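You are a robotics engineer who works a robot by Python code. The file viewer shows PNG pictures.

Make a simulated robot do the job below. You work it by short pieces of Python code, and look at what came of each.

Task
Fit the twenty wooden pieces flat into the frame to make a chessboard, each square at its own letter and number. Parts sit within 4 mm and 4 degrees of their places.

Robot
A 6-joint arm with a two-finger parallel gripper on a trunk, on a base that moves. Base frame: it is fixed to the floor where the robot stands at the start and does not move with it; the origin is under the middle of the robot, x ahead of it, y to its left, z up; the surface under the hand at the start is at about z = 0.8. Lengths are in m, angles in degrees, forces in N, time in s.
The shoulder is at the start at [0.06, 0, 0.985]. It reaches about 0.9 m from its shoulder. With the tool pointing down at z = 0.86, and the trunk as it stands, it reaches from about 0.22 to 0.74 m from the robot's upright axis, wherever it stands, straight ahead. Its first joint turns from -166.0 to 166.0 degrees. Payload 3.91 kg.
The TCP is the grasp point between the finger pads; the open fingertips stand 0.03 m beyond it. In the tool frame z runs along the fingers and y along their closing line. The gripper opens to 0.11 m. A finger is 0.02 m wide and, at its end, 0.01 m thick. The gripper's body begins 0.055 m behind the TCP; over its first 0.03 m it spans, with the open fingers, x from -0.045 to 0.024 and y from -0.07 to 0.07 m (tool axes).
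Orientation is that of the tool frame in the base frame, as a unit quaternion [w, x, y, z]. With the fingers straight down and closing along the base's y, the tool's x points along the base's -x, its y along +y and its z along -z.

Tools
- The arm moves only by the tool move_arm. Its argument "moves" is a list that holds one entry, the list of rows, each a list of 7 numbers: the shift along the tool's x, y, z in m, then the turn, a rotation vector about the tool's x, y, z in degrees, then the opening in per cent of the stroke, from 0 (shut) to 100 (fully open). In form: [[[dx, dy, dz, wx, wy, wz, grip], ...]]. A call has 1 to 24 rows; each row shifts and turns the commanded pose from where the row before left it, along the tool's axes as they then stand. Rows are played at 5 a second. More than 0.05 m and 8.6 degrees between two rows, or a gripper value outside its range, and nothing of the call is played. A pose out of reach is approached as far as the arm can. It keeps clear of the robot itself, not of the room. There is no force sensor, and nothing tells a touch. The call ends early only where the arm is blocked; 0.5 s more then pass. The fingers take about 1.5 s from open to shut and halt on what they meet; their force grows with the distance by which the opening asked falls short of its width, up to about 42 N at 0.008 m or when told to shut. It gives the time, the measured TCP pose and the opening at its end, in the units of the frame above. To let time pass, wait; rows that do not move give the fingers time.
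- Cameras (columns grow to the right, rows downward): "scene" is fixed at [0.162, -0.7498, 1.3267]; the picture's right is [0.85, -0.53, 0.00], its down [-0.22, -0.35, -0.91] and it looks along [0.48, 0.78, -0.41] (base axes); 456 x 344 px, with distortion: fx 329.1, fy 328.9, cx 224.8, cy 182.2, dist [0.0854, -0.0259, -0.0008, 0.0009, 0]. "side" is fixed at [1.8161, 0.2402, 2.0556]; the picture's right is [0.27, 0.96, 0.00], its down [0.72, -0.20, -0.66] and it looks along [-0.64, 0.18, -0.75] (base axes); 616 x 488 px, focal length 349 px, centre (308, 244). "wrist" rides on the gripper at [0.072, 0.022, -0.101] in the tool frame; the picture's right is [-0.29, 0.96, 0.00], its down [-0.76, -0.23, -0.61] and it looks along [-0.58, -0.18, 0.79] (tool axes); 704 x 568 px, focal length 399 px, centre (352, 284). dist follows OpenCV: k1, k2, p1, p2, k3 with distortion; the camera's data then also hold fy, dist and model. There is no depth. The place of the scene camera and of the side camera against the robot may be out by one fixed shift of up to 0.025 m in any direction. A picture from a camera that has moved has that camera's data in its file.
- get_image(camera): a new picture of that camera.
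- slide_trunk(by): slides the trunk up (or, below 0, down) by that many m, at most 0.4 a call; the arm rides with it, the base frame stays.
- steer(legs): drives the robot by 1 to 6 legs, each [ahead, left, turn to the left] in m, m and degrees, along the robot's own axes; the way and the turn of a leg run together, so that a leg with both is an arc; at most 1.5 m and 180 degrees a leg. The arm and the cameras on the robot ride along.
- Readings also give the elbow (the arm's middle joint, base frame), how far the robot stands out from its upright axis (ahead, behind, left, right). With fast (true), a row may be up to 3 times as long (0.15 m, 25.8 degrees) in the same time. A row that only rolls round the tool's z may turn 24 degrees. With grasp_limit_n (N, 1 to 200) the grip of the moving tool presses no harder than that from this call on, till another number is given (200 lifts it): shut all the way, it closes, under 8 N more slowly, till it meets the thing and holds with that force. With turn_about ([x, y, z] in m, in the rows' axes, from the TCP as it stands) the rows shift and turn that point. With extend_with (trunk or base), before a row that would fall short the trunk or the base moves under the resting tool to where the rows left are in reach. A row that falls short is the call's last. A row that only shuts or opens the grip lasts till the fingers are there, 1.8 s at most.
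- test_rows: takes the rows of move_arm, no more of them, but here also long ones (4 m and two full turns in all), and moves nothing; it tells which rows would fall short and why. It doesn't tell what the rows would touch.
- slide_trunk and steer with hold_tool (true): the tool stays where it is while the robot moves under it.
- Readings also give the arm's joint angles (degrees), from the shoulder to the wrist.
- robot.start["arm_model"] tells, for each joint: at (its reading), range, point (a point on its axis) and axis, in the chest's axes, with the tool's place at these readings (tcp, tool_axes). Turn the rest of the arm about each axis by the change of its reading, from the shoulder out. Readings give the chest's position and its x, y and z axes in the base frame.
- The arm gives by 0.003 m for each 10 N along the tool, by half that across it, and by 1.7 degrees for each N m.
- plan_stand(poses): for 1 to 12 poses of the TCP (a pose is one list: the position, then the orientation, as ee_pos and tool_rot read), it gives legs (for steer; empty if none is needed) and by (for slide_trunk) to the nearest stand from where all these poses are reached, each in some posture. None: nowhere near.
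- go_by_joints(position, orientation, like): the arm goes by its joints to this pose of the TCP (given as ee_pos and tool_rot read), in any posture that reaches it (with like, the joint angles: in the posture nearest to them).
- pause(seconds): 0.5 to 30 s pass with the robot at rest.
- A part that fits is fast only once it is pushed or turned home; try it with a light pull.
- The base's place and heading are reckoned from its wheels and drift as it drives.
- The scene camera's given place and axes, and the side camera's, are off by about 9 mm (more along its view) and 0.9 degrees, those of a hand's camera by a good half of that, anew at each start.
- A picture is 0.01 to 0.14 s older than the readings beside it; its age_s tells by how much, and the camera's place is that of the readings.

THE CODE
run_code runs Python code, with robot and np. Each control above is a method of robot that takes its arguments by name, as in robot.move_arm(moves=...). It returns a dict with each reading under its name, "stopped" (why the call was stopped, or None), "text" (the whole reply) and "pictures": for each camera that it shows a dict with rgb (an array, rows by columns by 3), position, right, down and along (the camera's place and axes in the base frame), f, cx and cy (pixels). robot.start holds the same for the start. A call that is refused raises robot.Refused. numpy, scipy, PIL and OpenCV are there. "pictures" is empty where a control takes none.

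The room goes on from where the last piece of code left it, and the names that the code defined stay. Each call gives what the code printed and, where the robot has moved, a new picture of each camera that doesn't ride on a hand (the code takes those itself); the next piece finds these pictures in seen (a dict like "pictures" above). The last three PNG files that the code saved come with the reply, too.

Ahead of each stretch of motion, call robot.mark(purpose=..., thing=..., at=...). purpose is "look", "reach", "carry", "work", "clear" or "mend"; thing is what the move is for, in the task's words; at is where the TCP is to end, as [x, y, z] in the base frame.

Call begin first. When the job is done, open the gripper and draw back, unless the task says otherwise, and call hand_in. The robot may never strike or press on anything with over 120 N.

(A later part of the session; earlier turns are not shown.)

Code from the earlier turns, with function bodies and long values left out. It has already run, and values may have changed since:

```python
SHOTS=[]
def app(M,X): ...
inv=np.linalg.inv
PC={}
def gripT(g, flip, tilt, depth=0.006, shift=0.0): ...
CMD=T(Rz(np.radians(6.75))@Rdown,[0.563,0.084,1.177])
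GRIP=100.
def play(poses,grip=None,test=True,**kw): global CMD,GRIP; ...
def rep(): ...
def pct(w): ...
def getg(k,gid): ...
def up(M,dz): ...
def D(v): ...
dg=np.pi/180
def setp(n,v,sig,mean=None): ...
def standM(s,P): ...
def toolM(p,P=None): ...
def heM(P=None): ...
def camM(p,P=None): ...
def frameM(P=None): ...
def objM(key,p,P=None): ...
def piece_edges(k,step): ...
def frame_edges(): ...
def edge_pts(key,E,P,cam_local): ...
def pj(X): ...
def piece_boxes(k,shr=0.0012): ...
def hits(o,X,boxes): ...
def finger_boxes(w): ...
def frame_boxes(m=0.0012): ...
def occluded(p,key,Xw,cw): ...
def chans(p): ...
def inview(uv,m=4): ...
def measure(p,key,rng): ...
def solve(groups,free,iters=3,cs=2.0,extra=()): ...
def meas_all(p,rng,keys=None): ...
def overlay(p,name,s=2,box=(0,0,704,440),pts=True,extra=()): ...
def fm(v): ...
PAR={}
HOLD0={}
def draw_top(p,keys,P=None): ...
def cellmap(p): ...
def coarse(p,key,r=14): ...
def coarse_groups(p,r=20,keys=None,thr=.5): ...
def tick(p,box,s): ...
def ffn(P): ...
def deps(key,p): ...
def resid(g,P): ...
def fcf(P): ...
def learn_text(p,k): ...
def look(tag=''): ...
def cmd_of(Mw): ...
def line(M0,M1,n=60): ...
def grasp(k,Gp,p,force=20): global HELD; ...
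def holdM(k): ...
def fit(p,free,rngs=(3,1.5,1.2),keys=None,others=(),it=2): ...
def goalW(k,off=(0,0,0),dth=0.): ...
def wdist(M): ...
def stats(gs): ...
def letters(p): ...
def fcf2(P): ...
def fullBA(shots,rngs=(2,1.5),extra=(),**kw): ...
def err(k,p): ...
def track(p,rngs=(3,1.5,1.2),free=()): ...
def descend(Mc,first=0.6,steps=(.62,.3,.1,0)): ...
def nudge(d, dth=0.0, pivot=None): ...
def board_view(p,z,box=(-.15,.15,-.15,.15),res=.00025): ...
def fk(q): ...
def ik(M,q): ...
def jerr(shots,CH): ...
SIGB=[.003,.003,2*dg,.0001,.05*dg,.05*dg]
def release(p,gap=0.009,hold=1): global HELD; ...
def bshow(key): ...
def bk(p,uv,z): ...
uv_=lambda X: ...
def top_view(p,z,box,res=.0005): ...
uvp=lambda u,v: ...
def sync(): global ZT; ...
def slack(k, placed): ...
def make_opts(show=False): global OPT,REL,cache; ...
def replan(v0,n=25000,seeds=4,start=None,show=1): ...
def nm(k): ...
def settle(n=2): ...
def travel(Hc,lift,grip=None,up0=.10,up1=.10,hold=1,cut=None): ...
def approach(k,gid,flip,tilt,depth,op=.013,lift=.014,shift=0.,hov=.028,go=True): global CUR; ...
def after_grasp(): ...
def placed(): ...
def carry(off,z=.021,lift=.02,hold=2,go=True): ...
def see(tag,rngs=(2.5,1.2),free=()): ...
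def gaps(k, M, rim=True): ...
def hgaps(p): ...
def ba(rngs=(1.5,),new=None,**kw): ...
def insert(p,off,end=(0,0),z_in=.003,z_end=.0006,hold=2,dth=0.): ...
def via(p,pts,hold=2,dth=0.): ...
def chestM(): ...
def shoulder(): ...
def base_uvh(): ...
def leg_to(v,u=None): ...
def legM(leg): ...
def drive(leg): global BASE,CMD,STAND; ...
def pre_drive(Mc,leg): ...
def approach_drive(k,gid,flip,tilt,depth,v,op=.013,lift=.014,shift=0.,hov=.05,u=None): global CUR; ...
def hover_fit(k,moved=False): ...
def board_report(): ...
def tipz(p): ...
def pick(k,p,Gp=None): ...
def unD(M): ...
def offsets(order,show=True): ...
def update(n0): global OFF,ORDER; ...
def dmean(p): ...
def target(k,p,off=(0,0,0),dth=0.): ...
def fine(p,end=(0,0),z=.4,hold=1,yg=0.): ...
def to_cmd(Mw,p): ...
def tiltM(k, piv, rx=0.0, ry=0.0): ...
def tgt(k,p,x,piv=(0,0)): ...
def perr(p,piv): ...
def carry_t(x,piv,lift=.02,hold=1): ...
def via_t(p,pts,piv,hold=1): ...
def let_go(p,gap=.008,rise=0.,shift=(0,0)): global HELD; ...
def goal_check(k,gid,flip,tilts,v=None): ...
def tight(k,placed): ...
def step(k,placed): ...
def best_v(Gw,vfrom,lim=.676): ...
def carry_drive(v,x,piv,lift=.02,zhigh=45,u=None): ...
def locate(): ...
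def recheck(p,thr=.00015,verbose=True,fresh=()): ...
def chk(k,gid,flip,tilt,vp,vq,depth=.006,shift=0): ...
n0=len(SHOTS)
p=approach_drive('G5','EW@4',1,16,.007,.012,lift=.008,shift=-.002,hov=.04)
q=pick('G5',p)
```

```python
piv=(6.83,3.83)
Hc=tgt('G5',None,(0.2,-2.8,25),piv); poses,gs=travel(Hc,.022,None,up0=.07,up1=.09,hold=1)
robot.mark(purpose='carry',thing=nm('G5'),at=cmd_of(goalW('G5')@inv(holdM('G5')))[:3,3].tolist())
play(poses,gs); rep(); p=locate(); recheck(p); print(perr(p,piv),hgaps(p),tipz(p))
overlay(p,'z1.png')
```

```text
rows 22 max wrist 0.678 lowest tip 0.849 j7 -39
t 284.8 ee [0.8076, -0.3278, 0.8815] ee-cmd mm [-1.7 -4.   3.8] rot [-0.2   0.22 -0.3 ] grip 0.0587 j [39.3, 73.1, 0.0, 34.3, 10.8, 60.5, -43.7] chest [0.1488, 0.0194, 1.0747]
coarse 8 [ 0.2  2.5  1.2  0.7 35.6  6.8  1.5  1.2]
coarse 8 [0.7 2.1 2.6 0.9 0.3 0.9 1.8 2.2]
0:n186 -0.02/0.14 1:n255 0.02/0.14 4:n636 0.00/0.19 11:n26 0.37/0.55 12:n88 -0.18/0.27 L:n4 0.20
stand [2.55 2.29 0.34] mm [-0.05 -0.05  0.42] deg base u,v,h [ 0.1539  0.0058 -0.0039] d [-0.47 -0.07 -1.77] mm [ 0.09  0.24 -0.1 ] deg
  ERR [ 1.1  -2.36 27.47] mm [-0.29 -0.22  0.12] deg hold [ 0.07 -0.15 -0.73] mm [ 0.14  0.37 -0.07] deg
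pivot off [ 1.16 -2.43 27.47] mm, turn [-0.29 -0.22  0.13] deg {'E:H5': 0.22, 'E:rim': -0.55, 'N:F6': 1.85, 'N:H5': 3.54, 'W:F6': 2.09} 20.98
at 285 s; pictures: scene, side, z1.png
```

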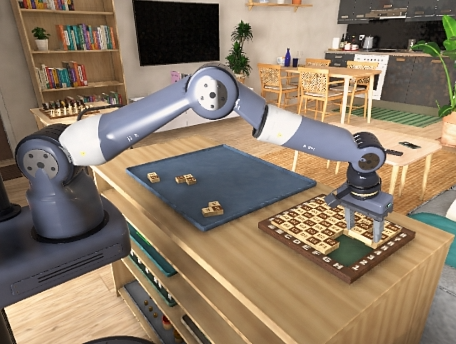

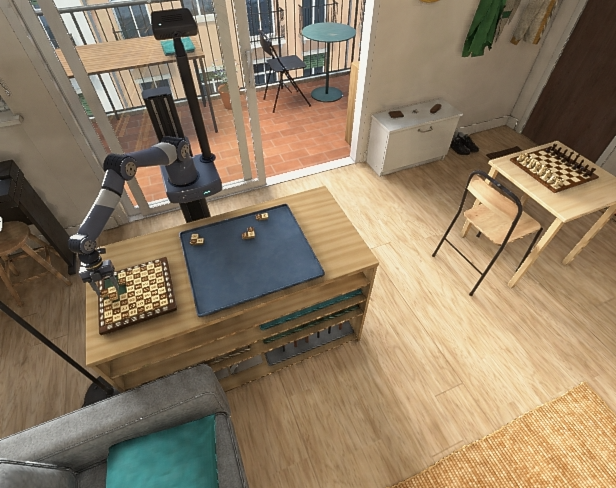

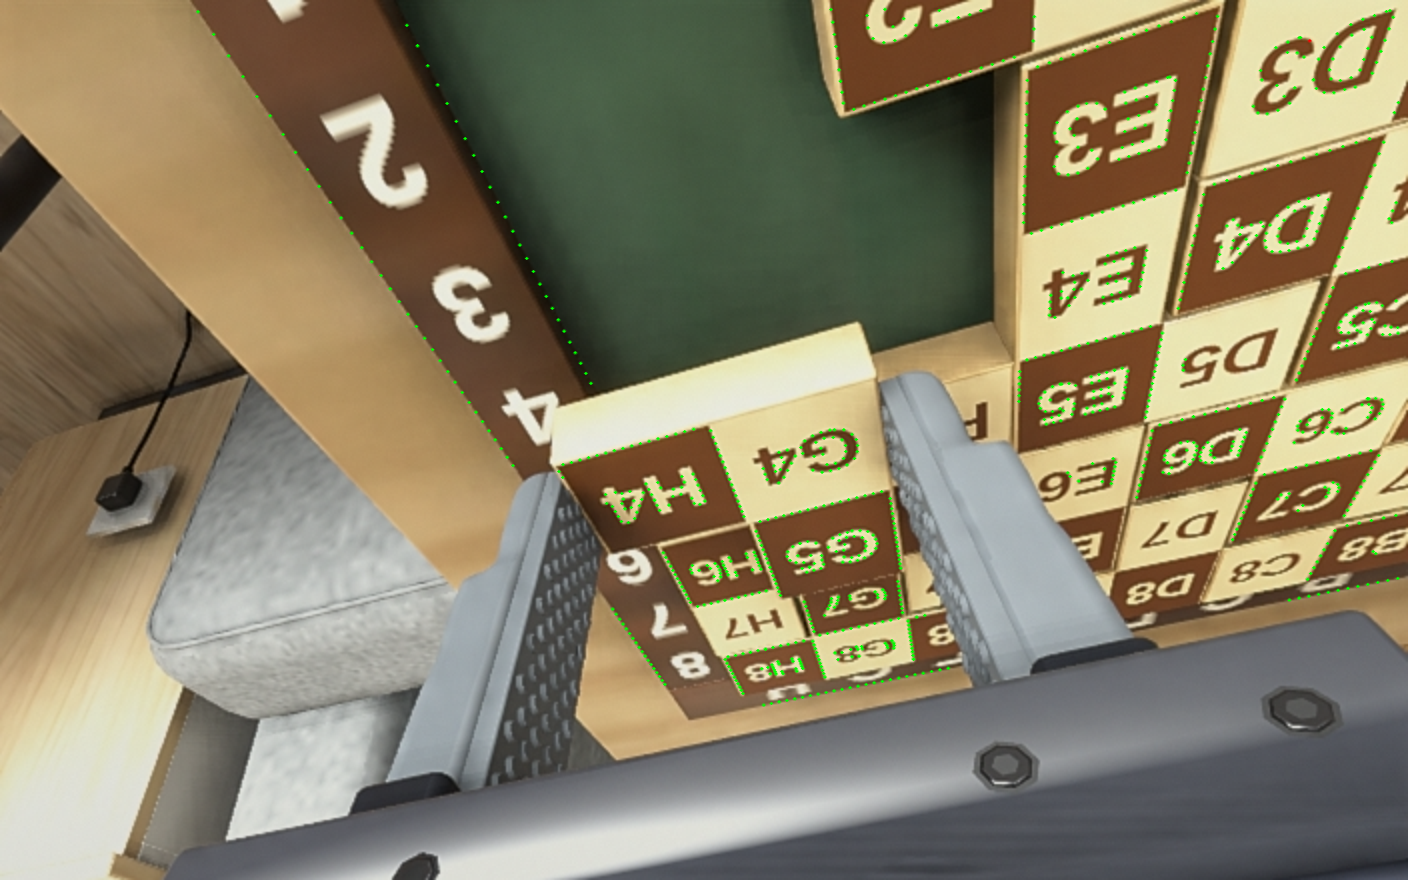

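```python
p=via_t(p,[(.2,-2.4,21),(.15,-2.4,17.3)],piv,hold=0)
```

```text
0:n190 -0.03/0.14 1:n270 0.03/0.13 4:n609 0.00/0.19 11:n25 0.28/0.41 12:n53 -0.07/0.23 L:n4 0.21
  ERR [ 0.3  -2.69 17.36] mm [-0.14  0.24 -0.34] deg | d [-0.13 -0.21 -1.47] mm [-0.05  0.32  0.32] deg | hold [ 0.07 -0.14 -0.73] mm [ 0.15  0.39 -0.06] deg
pivot off [ 0.24 -2.72 17.36] mm, turn [-0.13  0.25 -0.34] deg {'E:H5': 0.89, 'E:rim': 0.4, 'N:F6': 2.03, 'N:H5': 3.9, 'W:F6': 1.3} tip 11.1
at 285 s; pictures: scene, side
```

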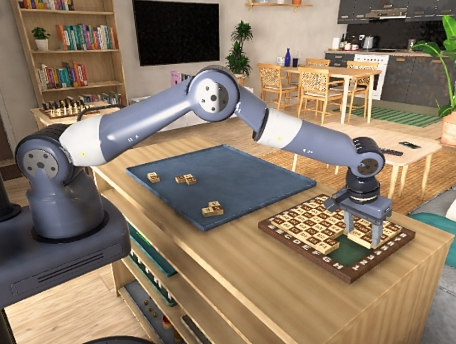

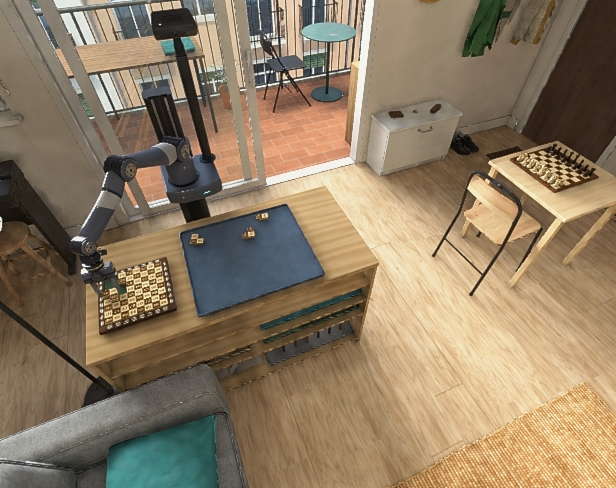

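```python
p=via_t(p,[(.05,-2.3,13.5),(-.4,-2.2,10.5),(-.55,-2,7.5),(-.5,-1.6,4.5),(-.3,-.5,2.3),(0,.6,1.5),(.3,1.3,1.2),(.6,1.5,.8)],piv)
overlay(p,'z1.png')
```

```text
0:n152 0.00/0.16 1:n246 0.03/0.13 4:n554 -0.01/0.20 11:n23 0.26/0.38 12:n47 0.21/0.36 L:n3 0.35
  ERR [0.2  1.24 1.48] mm [-0.23  0.15 -0.17] deg | d [-0.26  0.25 -2.11] mm [-0.11  0.48  0.38] deg | hold [ 0.07 -0.14 -0.74] mm [ 0.15  0.39 -0.06] deg
moved F6 1.86 mm: [-0.39 -1.13 -0.06] -> [-0.08  0.5   0.36]
0:n151 0.01/0.14 1:n245 0.04/0.14 4:n565 -0.00/0.18 11:n23 0.22/0.32 12:n47 0.17/0.34 L:n3 0.40
pivot off [0.18 1.15 1.5 ] mm, turn [-0.24  0.15 -0.17] deg {'E:H5': 1.04, 'E:rim': 0.47, 'N:F6': -0.09, 'N:H5': 0.02, 'W:F6': 0.66} tip -4.79
at 287 s; pictures: scene, side, z1.png
```

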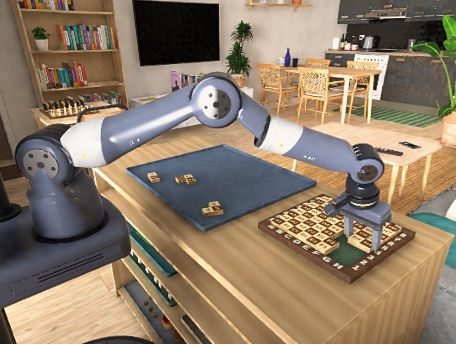

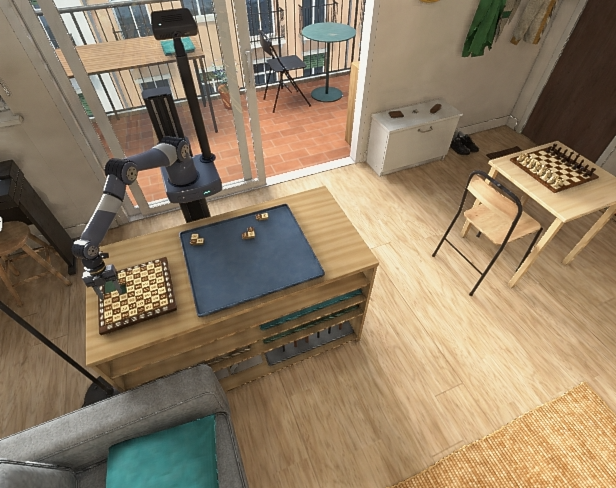

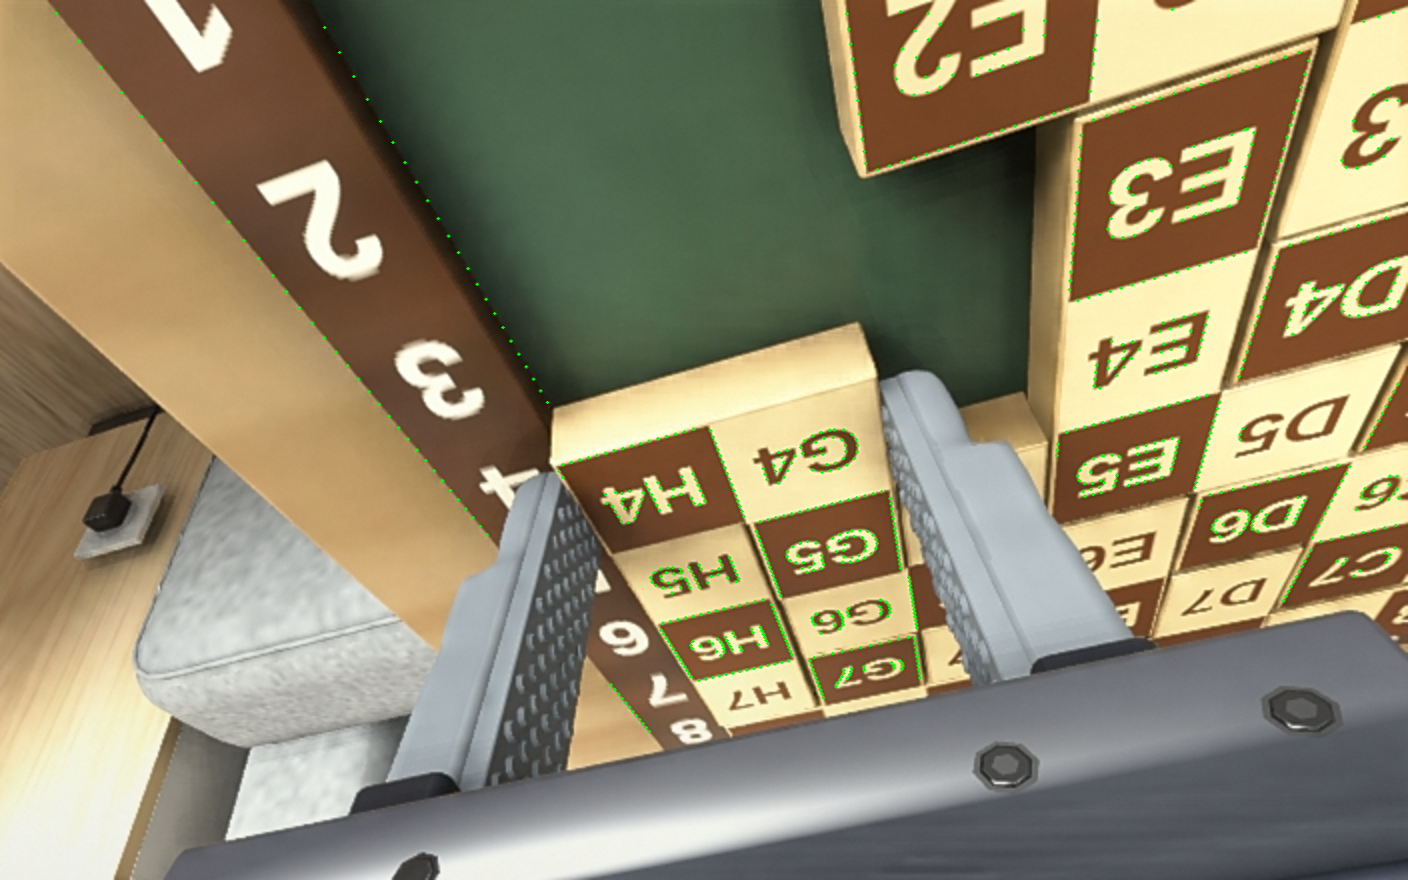

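```python
q=let_go(p,.008,rise=-.001,shift=(.5,0))
overlay(q,'z1.png')
```

```text
0:n151 -0.01/0.12 1:n240 0.05/0.18 4:n534 -0.00/0.21 11:n22 0.22/0.32 12:n49 0.22/0.38 L:n4 0.28
  d [ 0.05  0.8  -1.63] mm [-0.1   0.35  0.03] deg
bG5112 x 0.16 y 1.35 th -0.02 z -0.04 tilt -0.02 -0.01 {'E:H5': 1.15, 'E:rim': 0.5, 'N:F6': -0.22, 'N:H5': -0.18, 'W:F6': 0.63}
at 288 s; pictures: scene, side, z1.png
```

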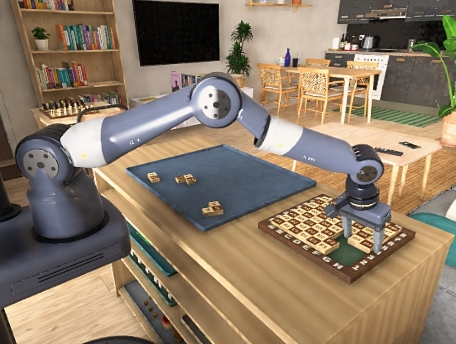

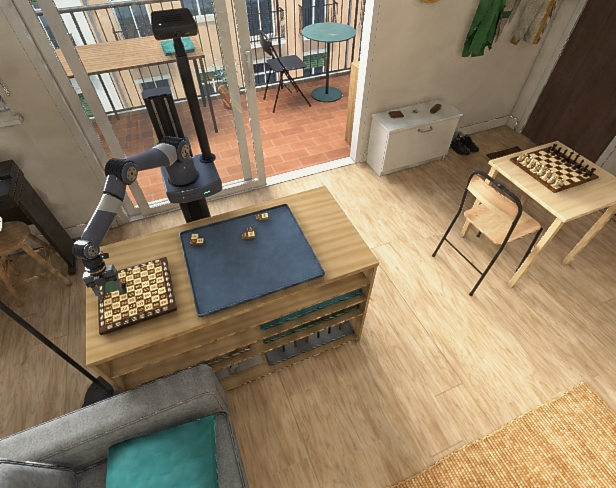

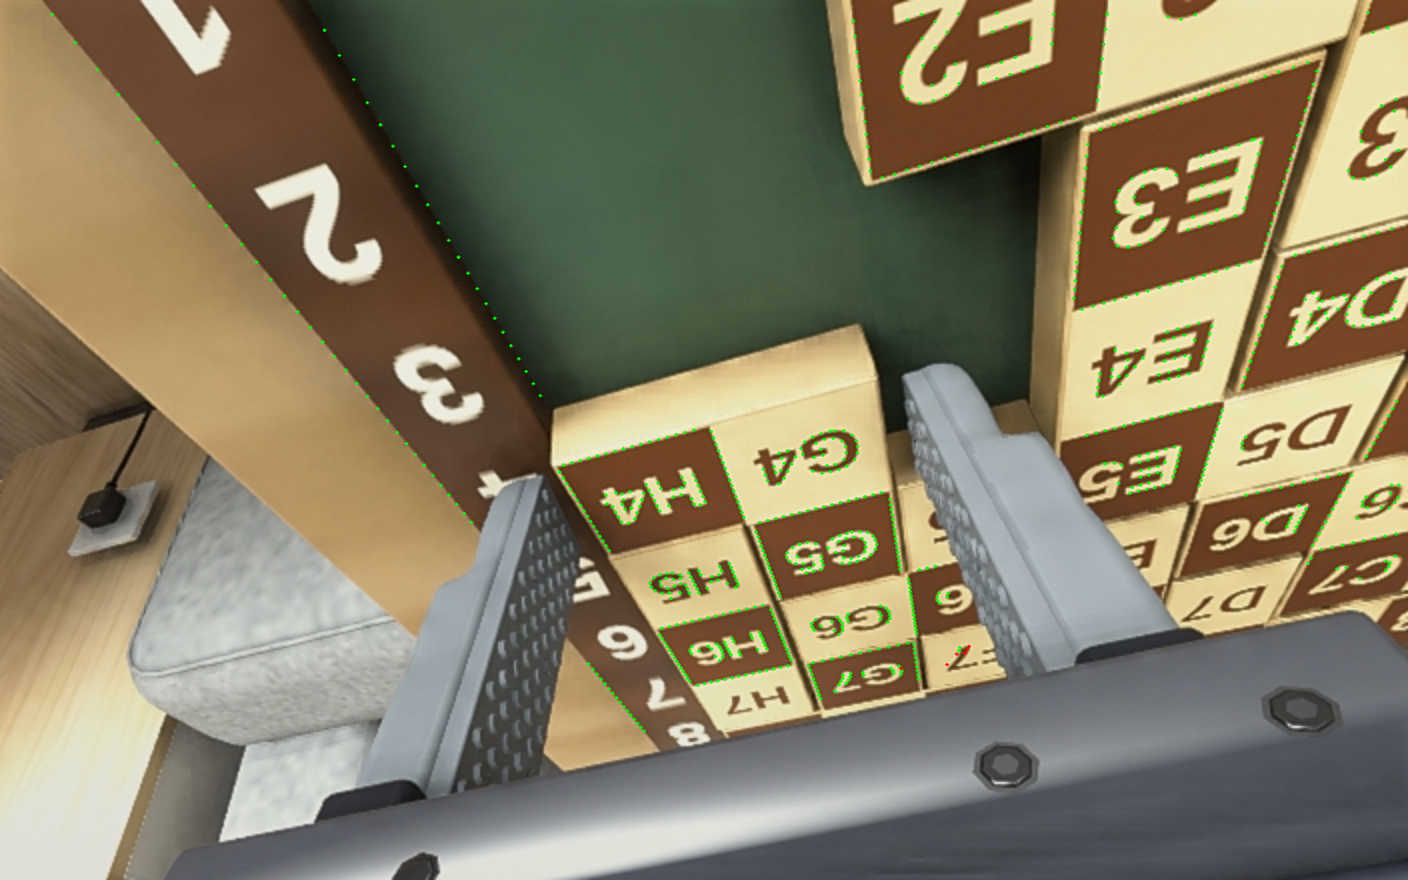

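```python
old=PC['E7']['key']; nk='bE7_pushed'; setp(nk,np.r_[PAR[old][0],-0.0001,0,0,0,0],[.001,.001,1*dg]+SIGB[3:]); PC['E7']['key']=nk
for s in SHOTS[-2:]:
    s['keys']=[nk if x==old else x for x in s['keys']]; print(track(s,(3,1.5,1.2),[nk]))
_=ba(new=SHOTS[n0:],quiet=True); n0=len(SHOTS)
for k in ('E7','F6','G5','H5','G8','D5','F1'): print(bshow(PC[k]['key']),gaps(k,inv(frameM())@objM(PC[k]['key'],None)))
Gp=gripT(getg('H2','EW@2.5'),1,5,.0065); Hc=up(cmd_of(objM('tH2',None)@Gp),.028)
poses,gs=travel(Hc,.014,pct(.043)); print([(round(M[2,3]*1e3-CMD[2,3]*1e3),round(g)) for M,g in zip(poses,gs)],GRIP)
chk('H2','EW@2.5',1,5,.006,.006)
```

```text
0:n151 0.01/0.14 1:n246 0.04/0.14 4:n565 -0.00/0.19 11:n23 0.26/0.39 12:n47 0.18/0.37 L:n3 0.35
0:n151 -0.01/0.11 1:n240 0.05/0.18 4:n537 -0.01/0.20 11:n22 0.22/0.32 12:n49 0.25/0.40 L:n4 0.28
bE7_pushed x -1.08 y 0.55 th 0.47 z 0.01 tilt 0.00 -0.00 {'E:F6': 1.3, 'E:G8': 1.11, 'N:D7': 0.11, 'N:G8': 0.07, 'S:D5': 1.86, 'S:F6': 0.68, 'W:B7': 0.64, 'W:D7': 0.25}
bF6_111_238 x -0.11 y 0.64 th 0.29 z 0.01 tilt -0.00 -0.00 {'E:G5': 0.7, 'E:H5': 1.41, 'N:E7': 0.68, 'N:G8': 0.02, 'S:G5': -0.09, 'W:D5': 0.44, 'W:E7': 1.3}
bG5112 x 0.16 y 1.36 th -0.00 z -0.04 tilt -0.01 -0.01 {'E:H5': 1.15, 'E:rim': 0.5, 'N:F6': -0.09, 'N:H5': -0.16, 'W:F6': 0.7}
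bH5100 x 0.69 y 0.62 th 0.09 z 0.03 tilt 0.00 0.01 {'E:rim': -0.1, 'N:G8': 0.13, 'S:G5': -0.16, 'W:F6': 1.4, 'W:G5': 1.15, 'W:G8': 1.69}
bG8_99_218 x -0.46 y 0.27 th -0.12 z 0.02 tilt -0.01 -0.01 {'E:H5': 1.7, 'E:rim': 1.06, 'N:rim': 0.3, 'S:E7': 0.06, 'S:F6': 0.02, 'S:H5': 0.13, 'W:D7': 1.01, 'W:E7': 1.11}
bD5_82_189 x 0.33 y -0.94 th 0.70 z -0.03 tilt -0.00 -0.01 {'E:F6': 0.44, 'N:B7': 0.45, 'N:E7': 1.86, 'S:B4': 0.47, 'S:F1': 0.19, 'W:B4': 1.28, 'W:C3': 1.58}
bF143 x -0.99 y -0.71 th -0.19 z -0.00 tilt -0.01 0.00 {'N:D5': 0.16, 'S:C1': 0.52, 'S:rim': -0.14, 'W:C1': 0.02, 'W:C3': 0.18}
rows 23 max wrist 0.654 lowest tip 0.844 j7 -40
[(5, 62), (14, 62), (31, 62), (51, 39), (64, 39), (73, 39), (80, 39), (85, 39), (89, 39), (91, 39), (93, 39), (94, 39), (94, 39), (93, 39), (91, 39), (87, 39), (83, 39), (76, 39), (67, 39), (52, 39), (34, 39), (23, 39), (23, 39)] 61.54545454545456
H2 EW@2.5 1 5 pick@0.01 0.452 j7 -39 | place@0.01 0.660 j7 -40 | best (-0.28736782153194673, 0.3487, 0.292) (0.03199803073762725, 0.4997, -0.423)
at 288 s; pictures: none, as the robot has not moved
```

```python
p=approach('H2','EW@2.5',1,5,.0068,lift=.014)
overlay(p,'z1.png')
```

```text
finger room: rail 0.0075 pieces [(0.0526, 'F3'), (0.2856, 'G1')]
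place wrist 0.662 pick wrist 0.452
rows 23 max wrist 0.654 lowest tip 0.843 j7 -40
t 293.6 ee [0.5305, 0.3664, 0.8769] ee-cmd mm [ 3.6 -0.9  3.7] rot [-0.26  0.08 -0.5 ] grip 0.0425 j [-38.9, 46.8, 0.0, 89.7, 5.0, 39.9, -43.7] chest [0.1487, 0.0222, 1.0753]
0:n33 -0.08/0.15 1:n92 -0.07/0.16 2:n49 0.27/0.40 3:n38 0.03/0.28
0:n33 -0.07/0.19 1:n92 0.02/0.11 2:n47 0.12/0.22 3:n38 0.17/0.26
text 88 d [ 0.24  0.31 -1.59] mm [-0.01  0.04 -0.12] deg piece moved [-0.02 -0.24  0.28]
at 294 s; pictures: scene, side, z1.png
```

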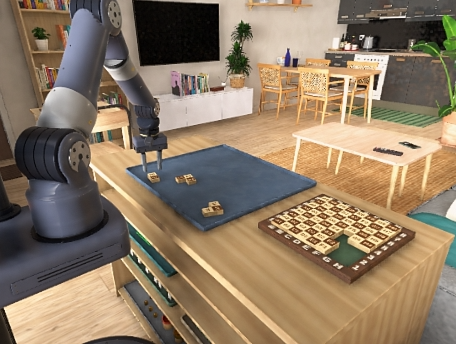

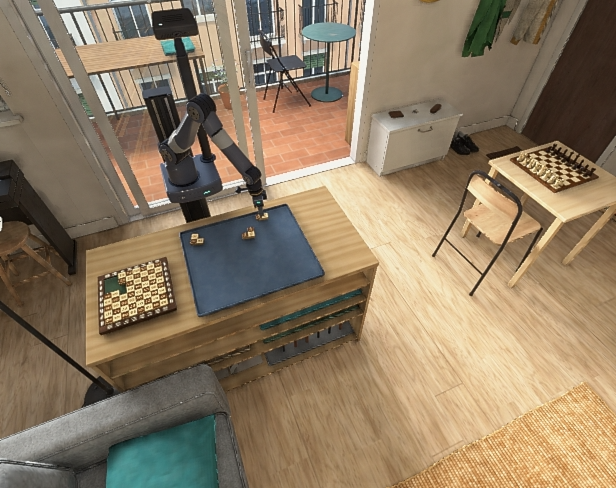

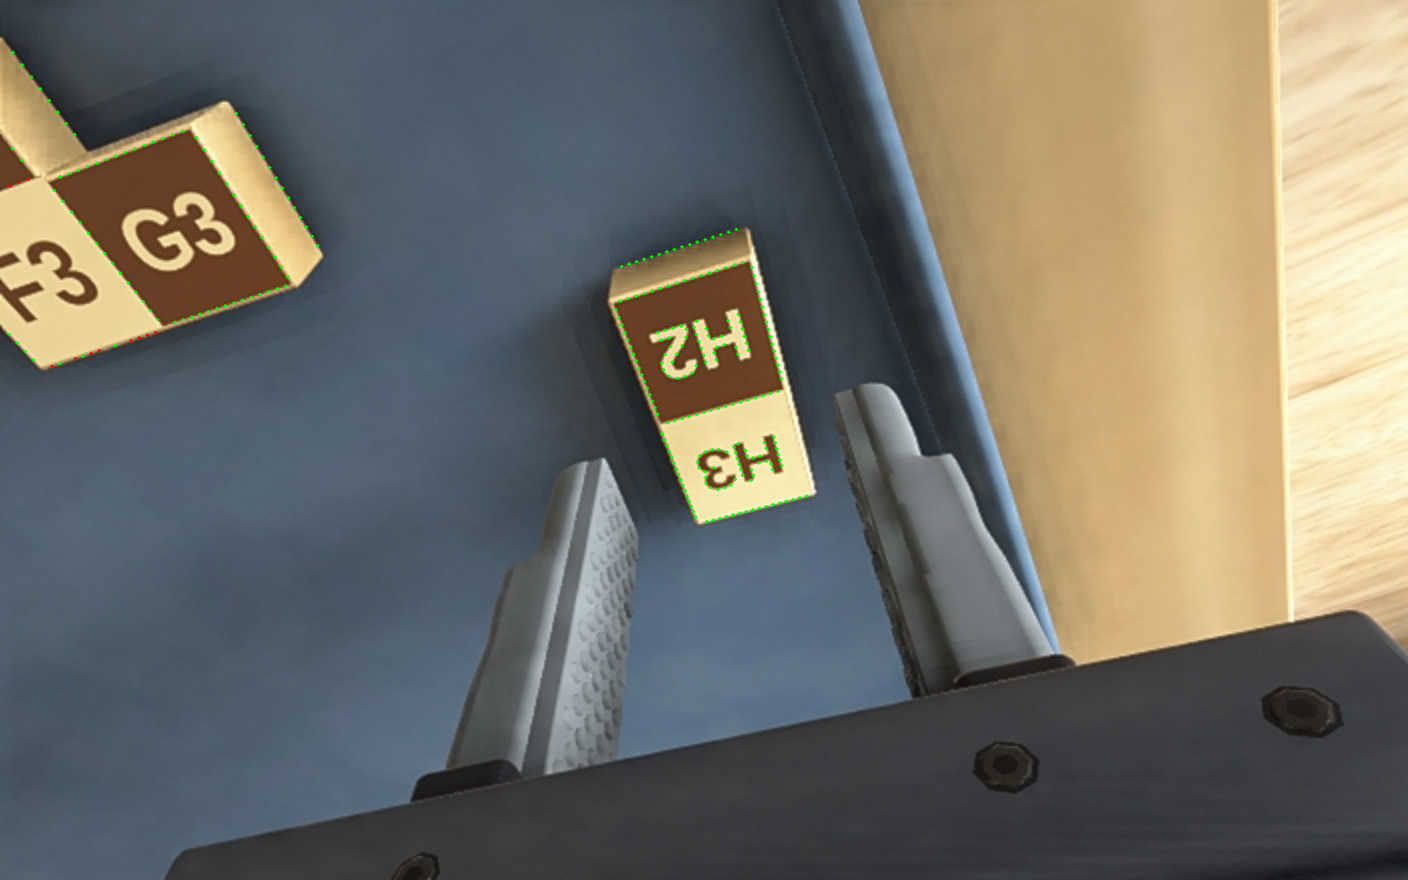

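```python
q=pick('H2',p)
print('tip in piece',(app(inv(objM(PC['H2']['key'],q))@toolM(q),[[0,0,.03],[.01,0,.03]])*1e3).round(2))
piv=(7.5,2)
p=carry_t((-1.4,-0.2,19.5),piv,lift=.022)
overlay(p,'z1.png')
```

```text
correction in tool axes [ 2.54 -0.18 28.74] mm [-0.02 -0.02 -0.22] deg
0:n22 0.14/0.25 1:n77 0.06/0.14 2:n28 0.05/0.30 3:n16 0.10/0.15 4:n88 0.04/0.13
grip 0.0285 hold [-0.31  0.3  -1.37] mm [-0.3   0.2   0.48] deg d [ 0.06  0.44 -1.9 ] mm [ 0.04  0.07 -0.15] deg
tip in piece [[  0.32  -0.27  -4.56]
 [  0.24 -10.23  -5.48]]
rows 22 max wrist 0.659 lowest tip 0.841 j7 -40
t 301.7 ee [0.7689, -0.3446, 0.8749] ee-cmd mm [-2.5 -3.2  4.2] rot [ 0.09  0.32 -0.19] grip 0.0284 j [40.5, 74.6, 0.0, 31.3, 3.4, 70.2, -41.1] chest [0.1489, 0.0186, 1.0749]
0:n127 0.06/0.20 1:n221 -0.00/0.16 4:n556 0.02/0.20 10:n19 -0.27/0.43 11:n12 0.98/1.45 12:n24 -0.13/0.19 L:n1 0.32
  ERR [-1.39 -0.25 20.29] mm [-0.24  0.11  0.27] deg | d [-0.1  -0.01 -0.92] mm [-0.14  0.21 -0.2 ] deg | hold [-0.25  0.32 -1.49] mm [-0.33  0.18  0.54] deg
pivot off [-1.42 -0.31 20.3 ] mm, turn [-0.25  0.11  0.28] deg {'E:rim': 1.94, 'N:G5': 2.2} 14.94
at 302 s; pictures: scene, side, z1.png
```

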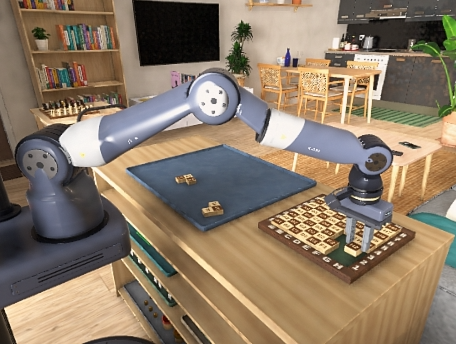

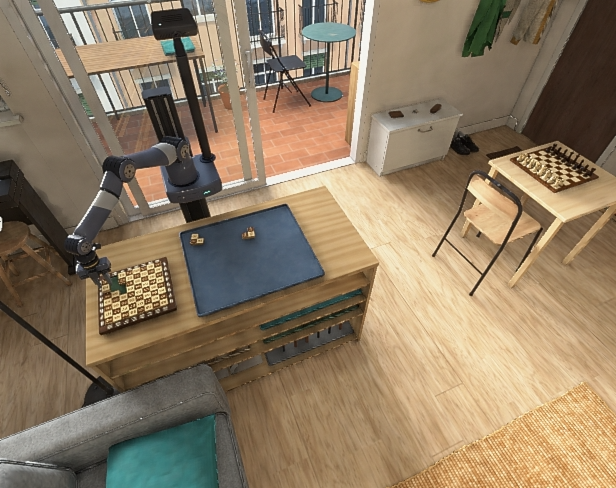

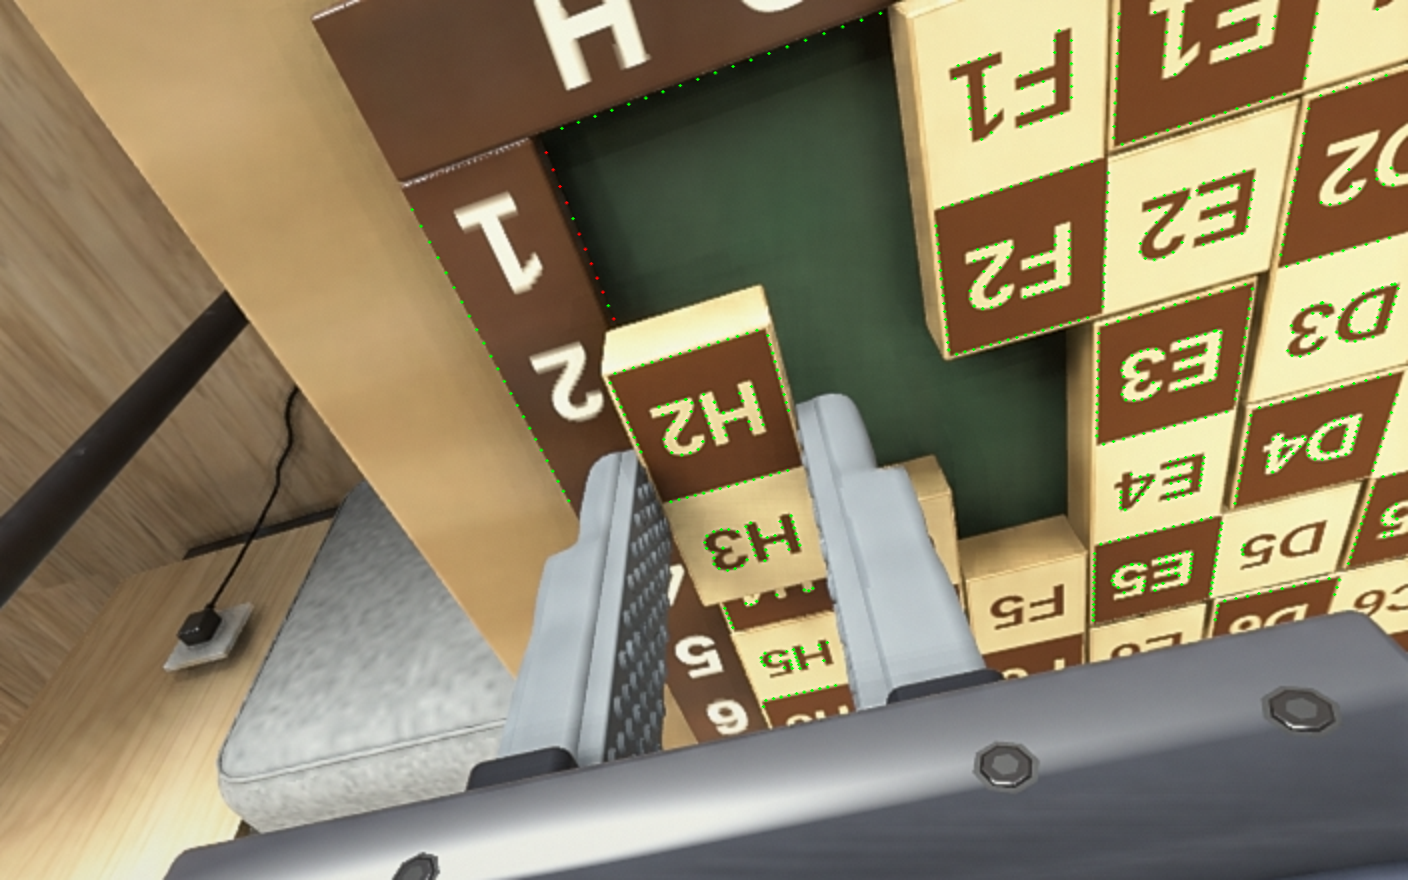

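```python
p=via_t(p,[(-1.3,-.1,13),(-1.1,.1,6),(0,.9,2.3),(.85,1.7,.7)],piv)
```

```text
0:n86 0.02/0.23 1:n173 -0.01/0.16 4:n467 0.02/0.19 10:n19 -0.57/0.84 11:n10 0.95/1.41 12:n21 0.10/0.15 L:n1 0.38
  ERR [0.18 1.76 1.48] mm [ 0.1  -0.11 -0.17] deg | d [-0.17  0.7  -1.44] mm [-0.01  0.06  0.01] deg | hold [-0.26  0.32 -1.48] mm [-0.34  0.16  0.54] deg
pivot off [0.21 1.79 1.47] mm, turn [ 0.13 -0.1  -0.17] deg {'E:rim': 0.36, 'N:G5': 0.12} tip -4.03
at 303 s; pictures: scene, side
```

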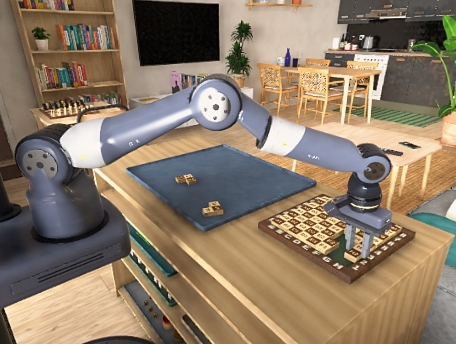

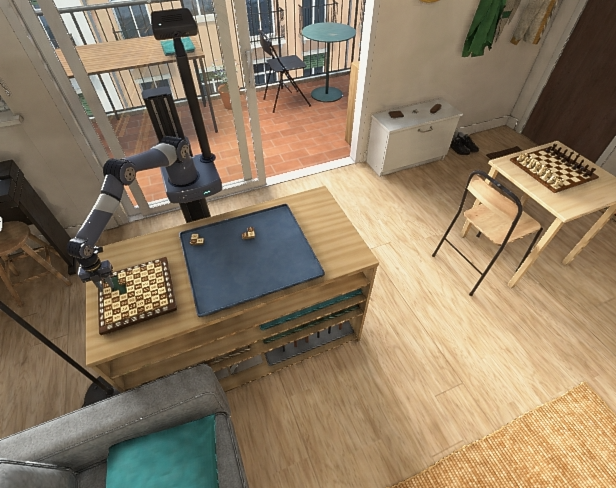

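```python
q=let_go(p,.010,rise=-.001,shift=(.5,0))
overlay(q,'z1.png')
```

```text
0:n100 0.02/0.20 1:n193 0.02/0.15 4:n443 0.01/0.20 10:n19 -0.63/0.94 11:n10 1.00/1.48 12:n23 0.12/0.19 L:n1 0.35
  d [-0.19 -0.24 -0.76] mm [-0.06  0.12  0.01] deg
bH2117 x 0.25 y 1.80 th 0.09 z -0.04 tilt -0.01 0.00 {'E:rim': 0.36, 'N:G5': 0.13}
at 304 s; pictures: scene, side, z1.png
```

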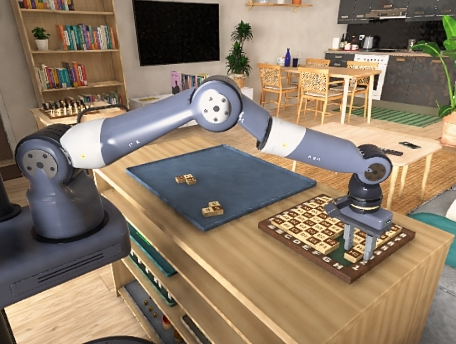

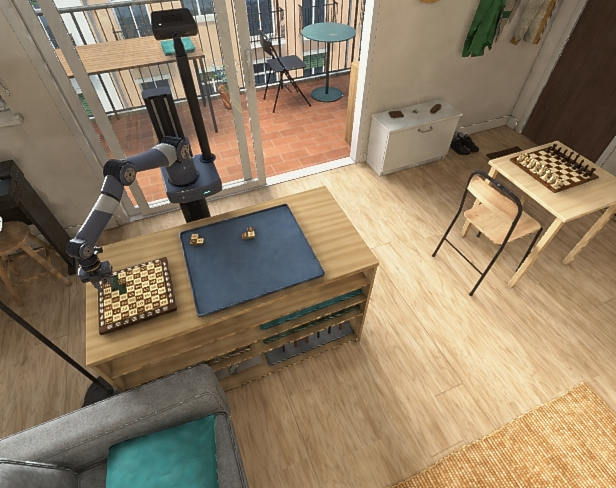

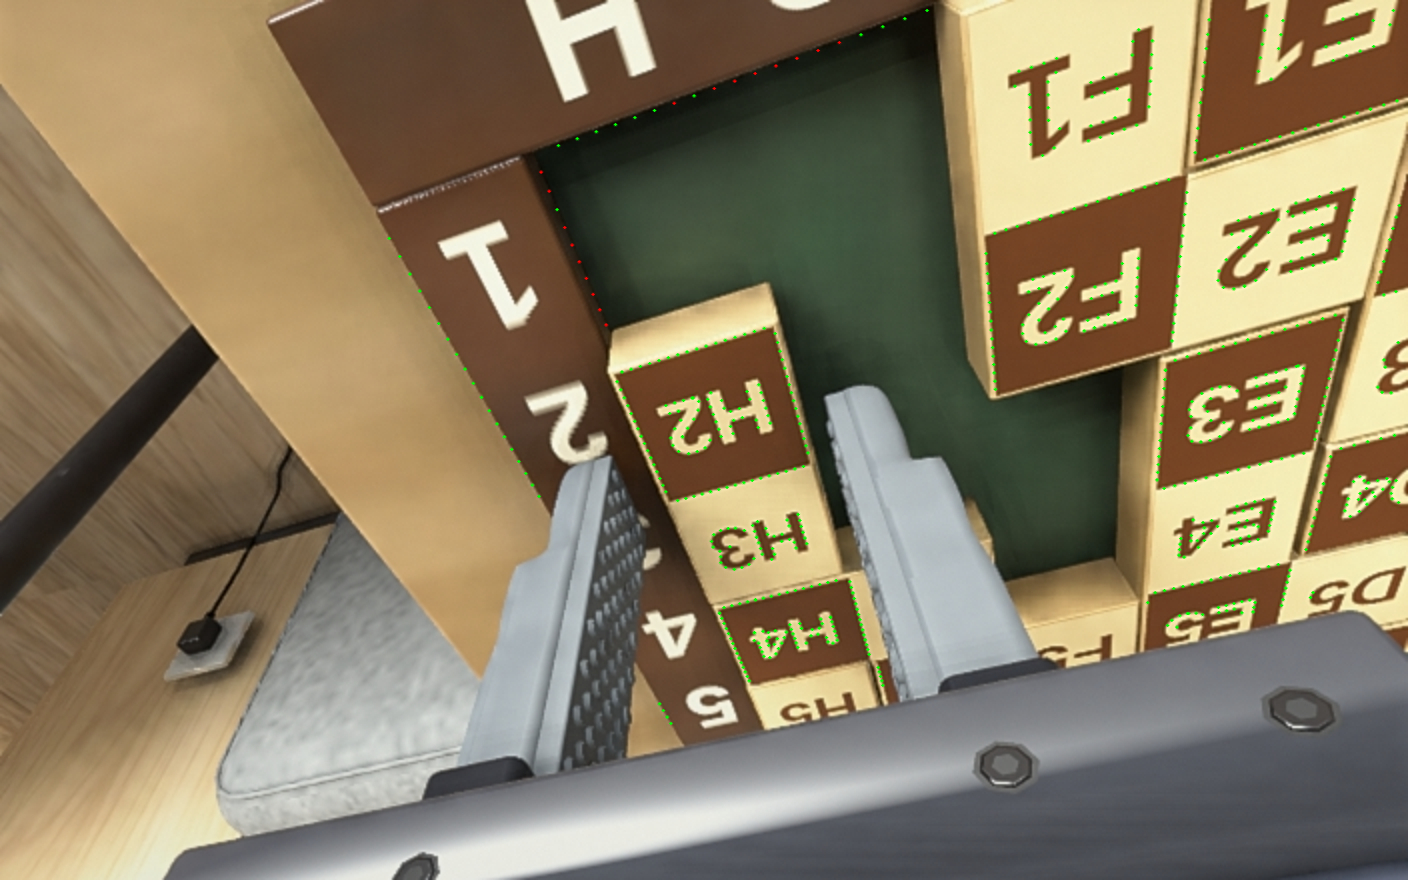

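```python
p=approach('G1','NS@7',0,0,.0065,lift=.014,shift=-.0015)
overlay(p,'z1.png')
```

```text
finger room: rail 0.0171 pieces [(0.212, 'F3')]
place wrist 0.636 pick wrist 0.381
rows 16 max wrist 0.661 lowest tip 0.842 j7 -77
t 307.9 ee [0.5897, 0.0284, 0.8773] ee-cmd mm [ 0.8 -2.8  5. ] rot [-0.07  0.51 -0.24] grip 0.0731 j [5.7, 40.2, 0.0, 104.2, 0.0, 36.2, -76.8] chest [0.1485, 0.0208, 1.0732]
0:n30 0.09/0.19 1:n30 0.17/0.34 2:n60 0.15/0.28 3:n30 0.35/0.52
0:n30 0.09/0.18 1:n30 0.17/0.32 2:n60 0.14/0.30 3:n30 0.38/0.56
text 142 d [-0.    0.   -1.61] mm [ 0.09 -0.01 -0.  ] deg piece moved [ 0.59 -0.05  0.06]
at 308 s; pictures: scene, side, z1.png
```

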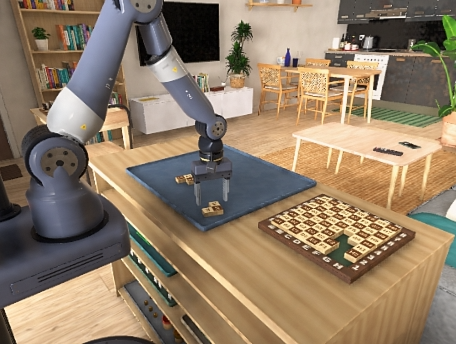

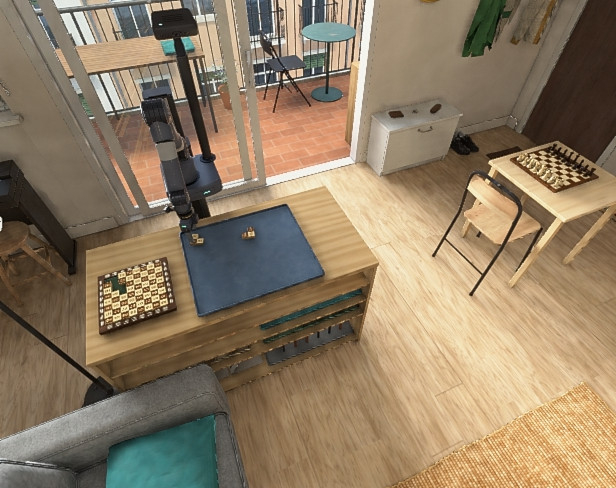

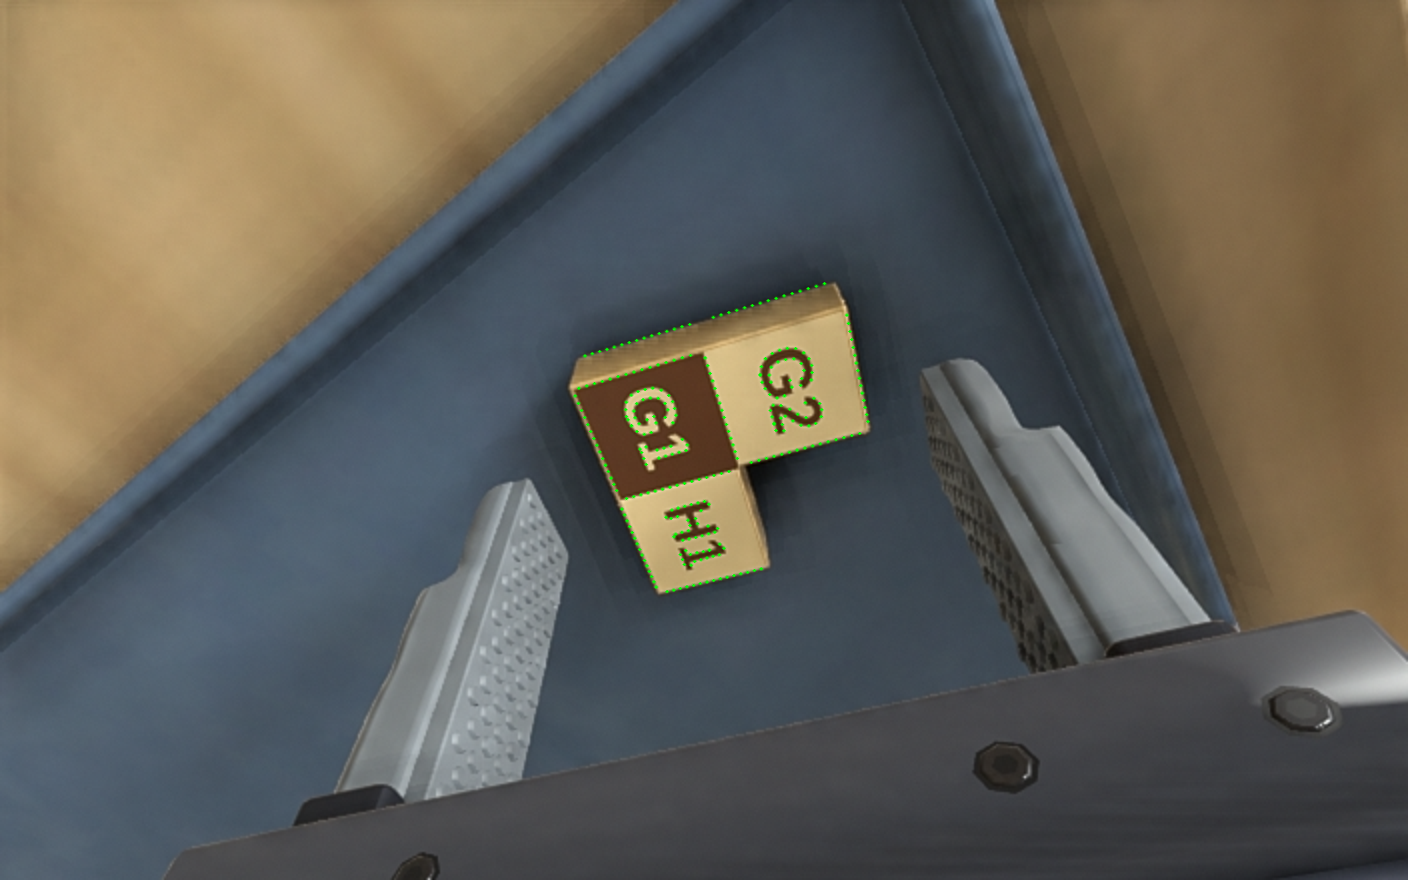

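```python
q=pick('G1',p)
print('tip in piece',(app(inv(objM(PC['G1']['key'],q))@toolM(q),[[0,0,.03]])*1e3).round(2))
piv=(6.83,.83)
p=carry_t((-.35,0.7,18.5),piv,lift=.022)
overlay(p,'z1.png')
```

```text
correction in tool axes [-0.07 -0.6  28.88] mm [-0.05  0.01 -0.06] deg
0:n32 0.09/0.13 1:n19 0.01/0.15 2:n51 0.11/0.18 4:n142 0.01/0.15
grip 0.0586 hold [-0.77  0.23 -1.4 ] mm [ 0.34 -0.2   0.29] deg d [0. 0. 0.] mm [0. 0. 0.] deg
tip in piece [[-7.72  4.78 -5.1 ]]
rows 25 max wrist 0.638 lowest tip 0.839 j7 51
t 317.1 ee [0.7386, -0.3216, 0.8742] ee-cmd mm [-3.9 -4.   4.8] rot [-0.18  0.31 -0.49] grip 0.0586 j [39.1, 70.4, 0.0, 40.1, -0.3, 70.1, 51.5] chest [0.1474, 0.0197, 1.0738]
0:n125 0.03/0.17 1:n199 -0.01/0.11 4:n558 0.02/0.20 11:n2 0.11/0.24 12:n57 0.24/0.36 L:n2 0.14
  ERR [-0.23  0.04 19.85] mm [-0.54  0.18 -0.08] deg | d [-0.14 -0.49 -1.37] mm [0.35 0.08 0.01] deg | hold [-0.76  0.21 -1.44] mm [ 0.15 -0.11  0.22] deg
pivot off [-0.29 -0.11 19.87] mm, turn [-0.55  0.18 -0.08] deg {'E:H2': 1.09, 'E:rim': 0.94, 'N:H2': 2.49, 'S:rim': 0.5, 'W:F1': 1.27} 14.26
at 317 s; pictures: scene, side, z1.png
```

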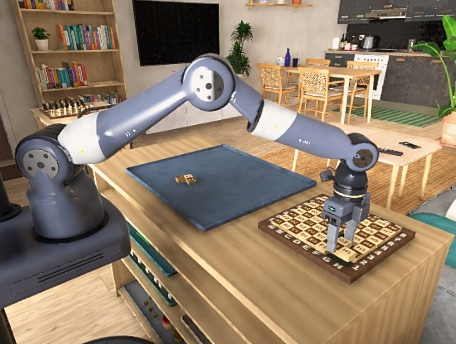

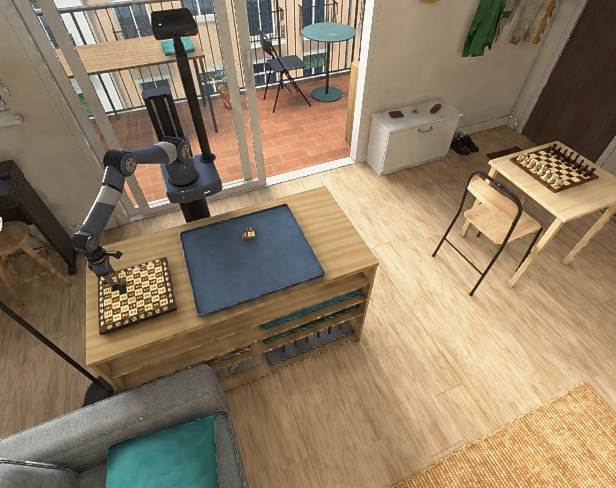

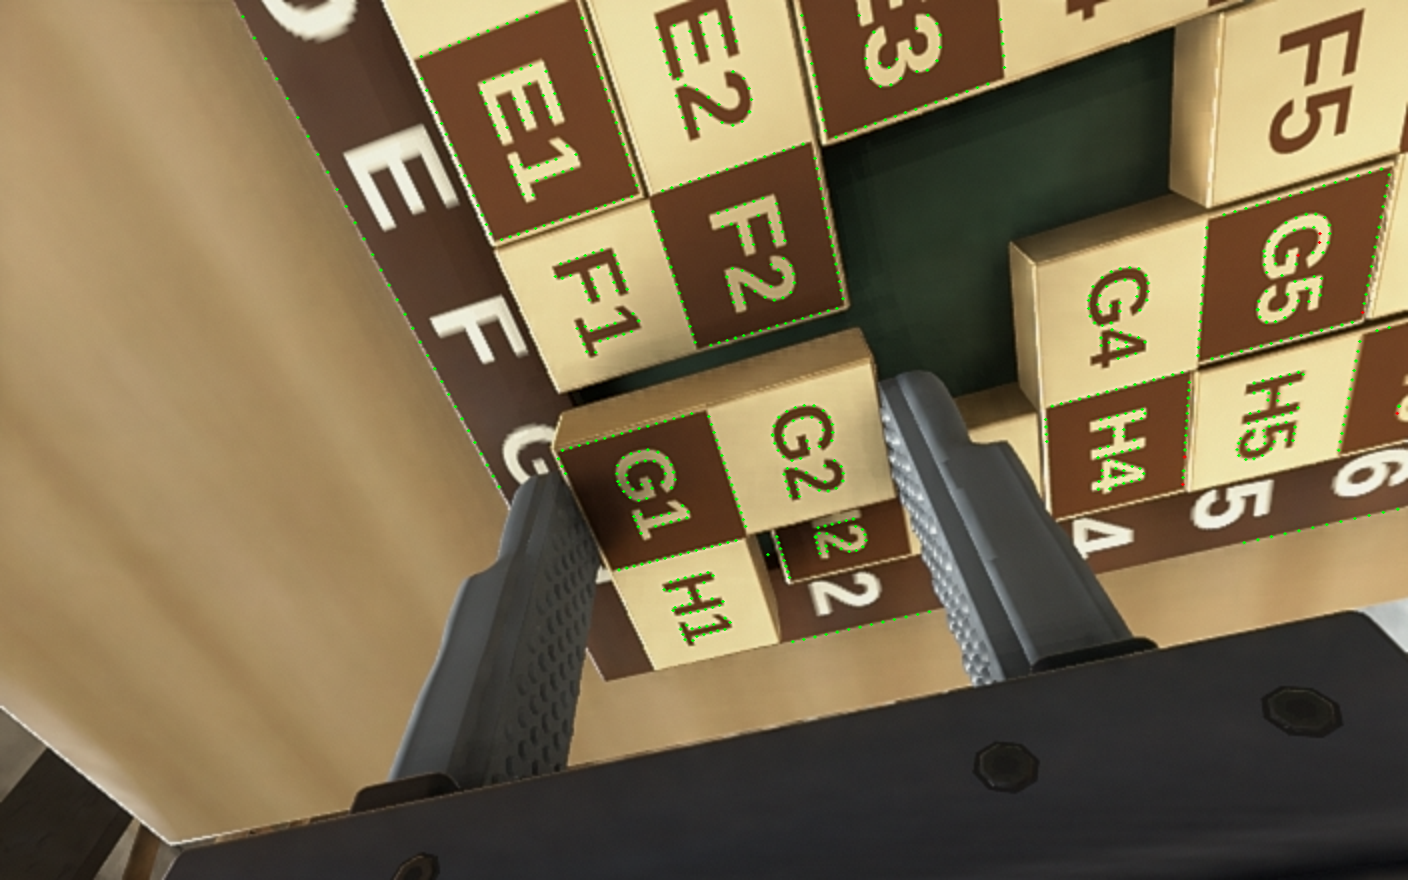

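```python
p=via_t(p,[(-.35,.8,16),(-.45,.9,12.5),(-.9,.9,9.5)],piv,hold=0)
```

```text
0:n138 0.04/0.18 1:n174 0.01/0.12 4:n569 0.01/0.20 12:n64 0.32/0.47 L:n1 0.06
  ERR [-0.98  1.34  9.88] mm [-0.22 -0.07 -0.08] deg | d [ 0.01  0.18 -1.35] mm [ 0.48 -0.03  0.09] deg | hold [-0.76  0.21 -1.43] mm [ 0.13 -0.09  0.22] deg
pivot off [-0.95  1.28  9.86] mm, turn [-0.22 -0.09 -0.08] deg {'E:H2': 1.76, 'E:rim': 1.6, 'N:H2': 1.11, 'S:rim': 1.89, 'W:F1': 0.61} tip 4.53
at 318 s; pictures: scene, side
```

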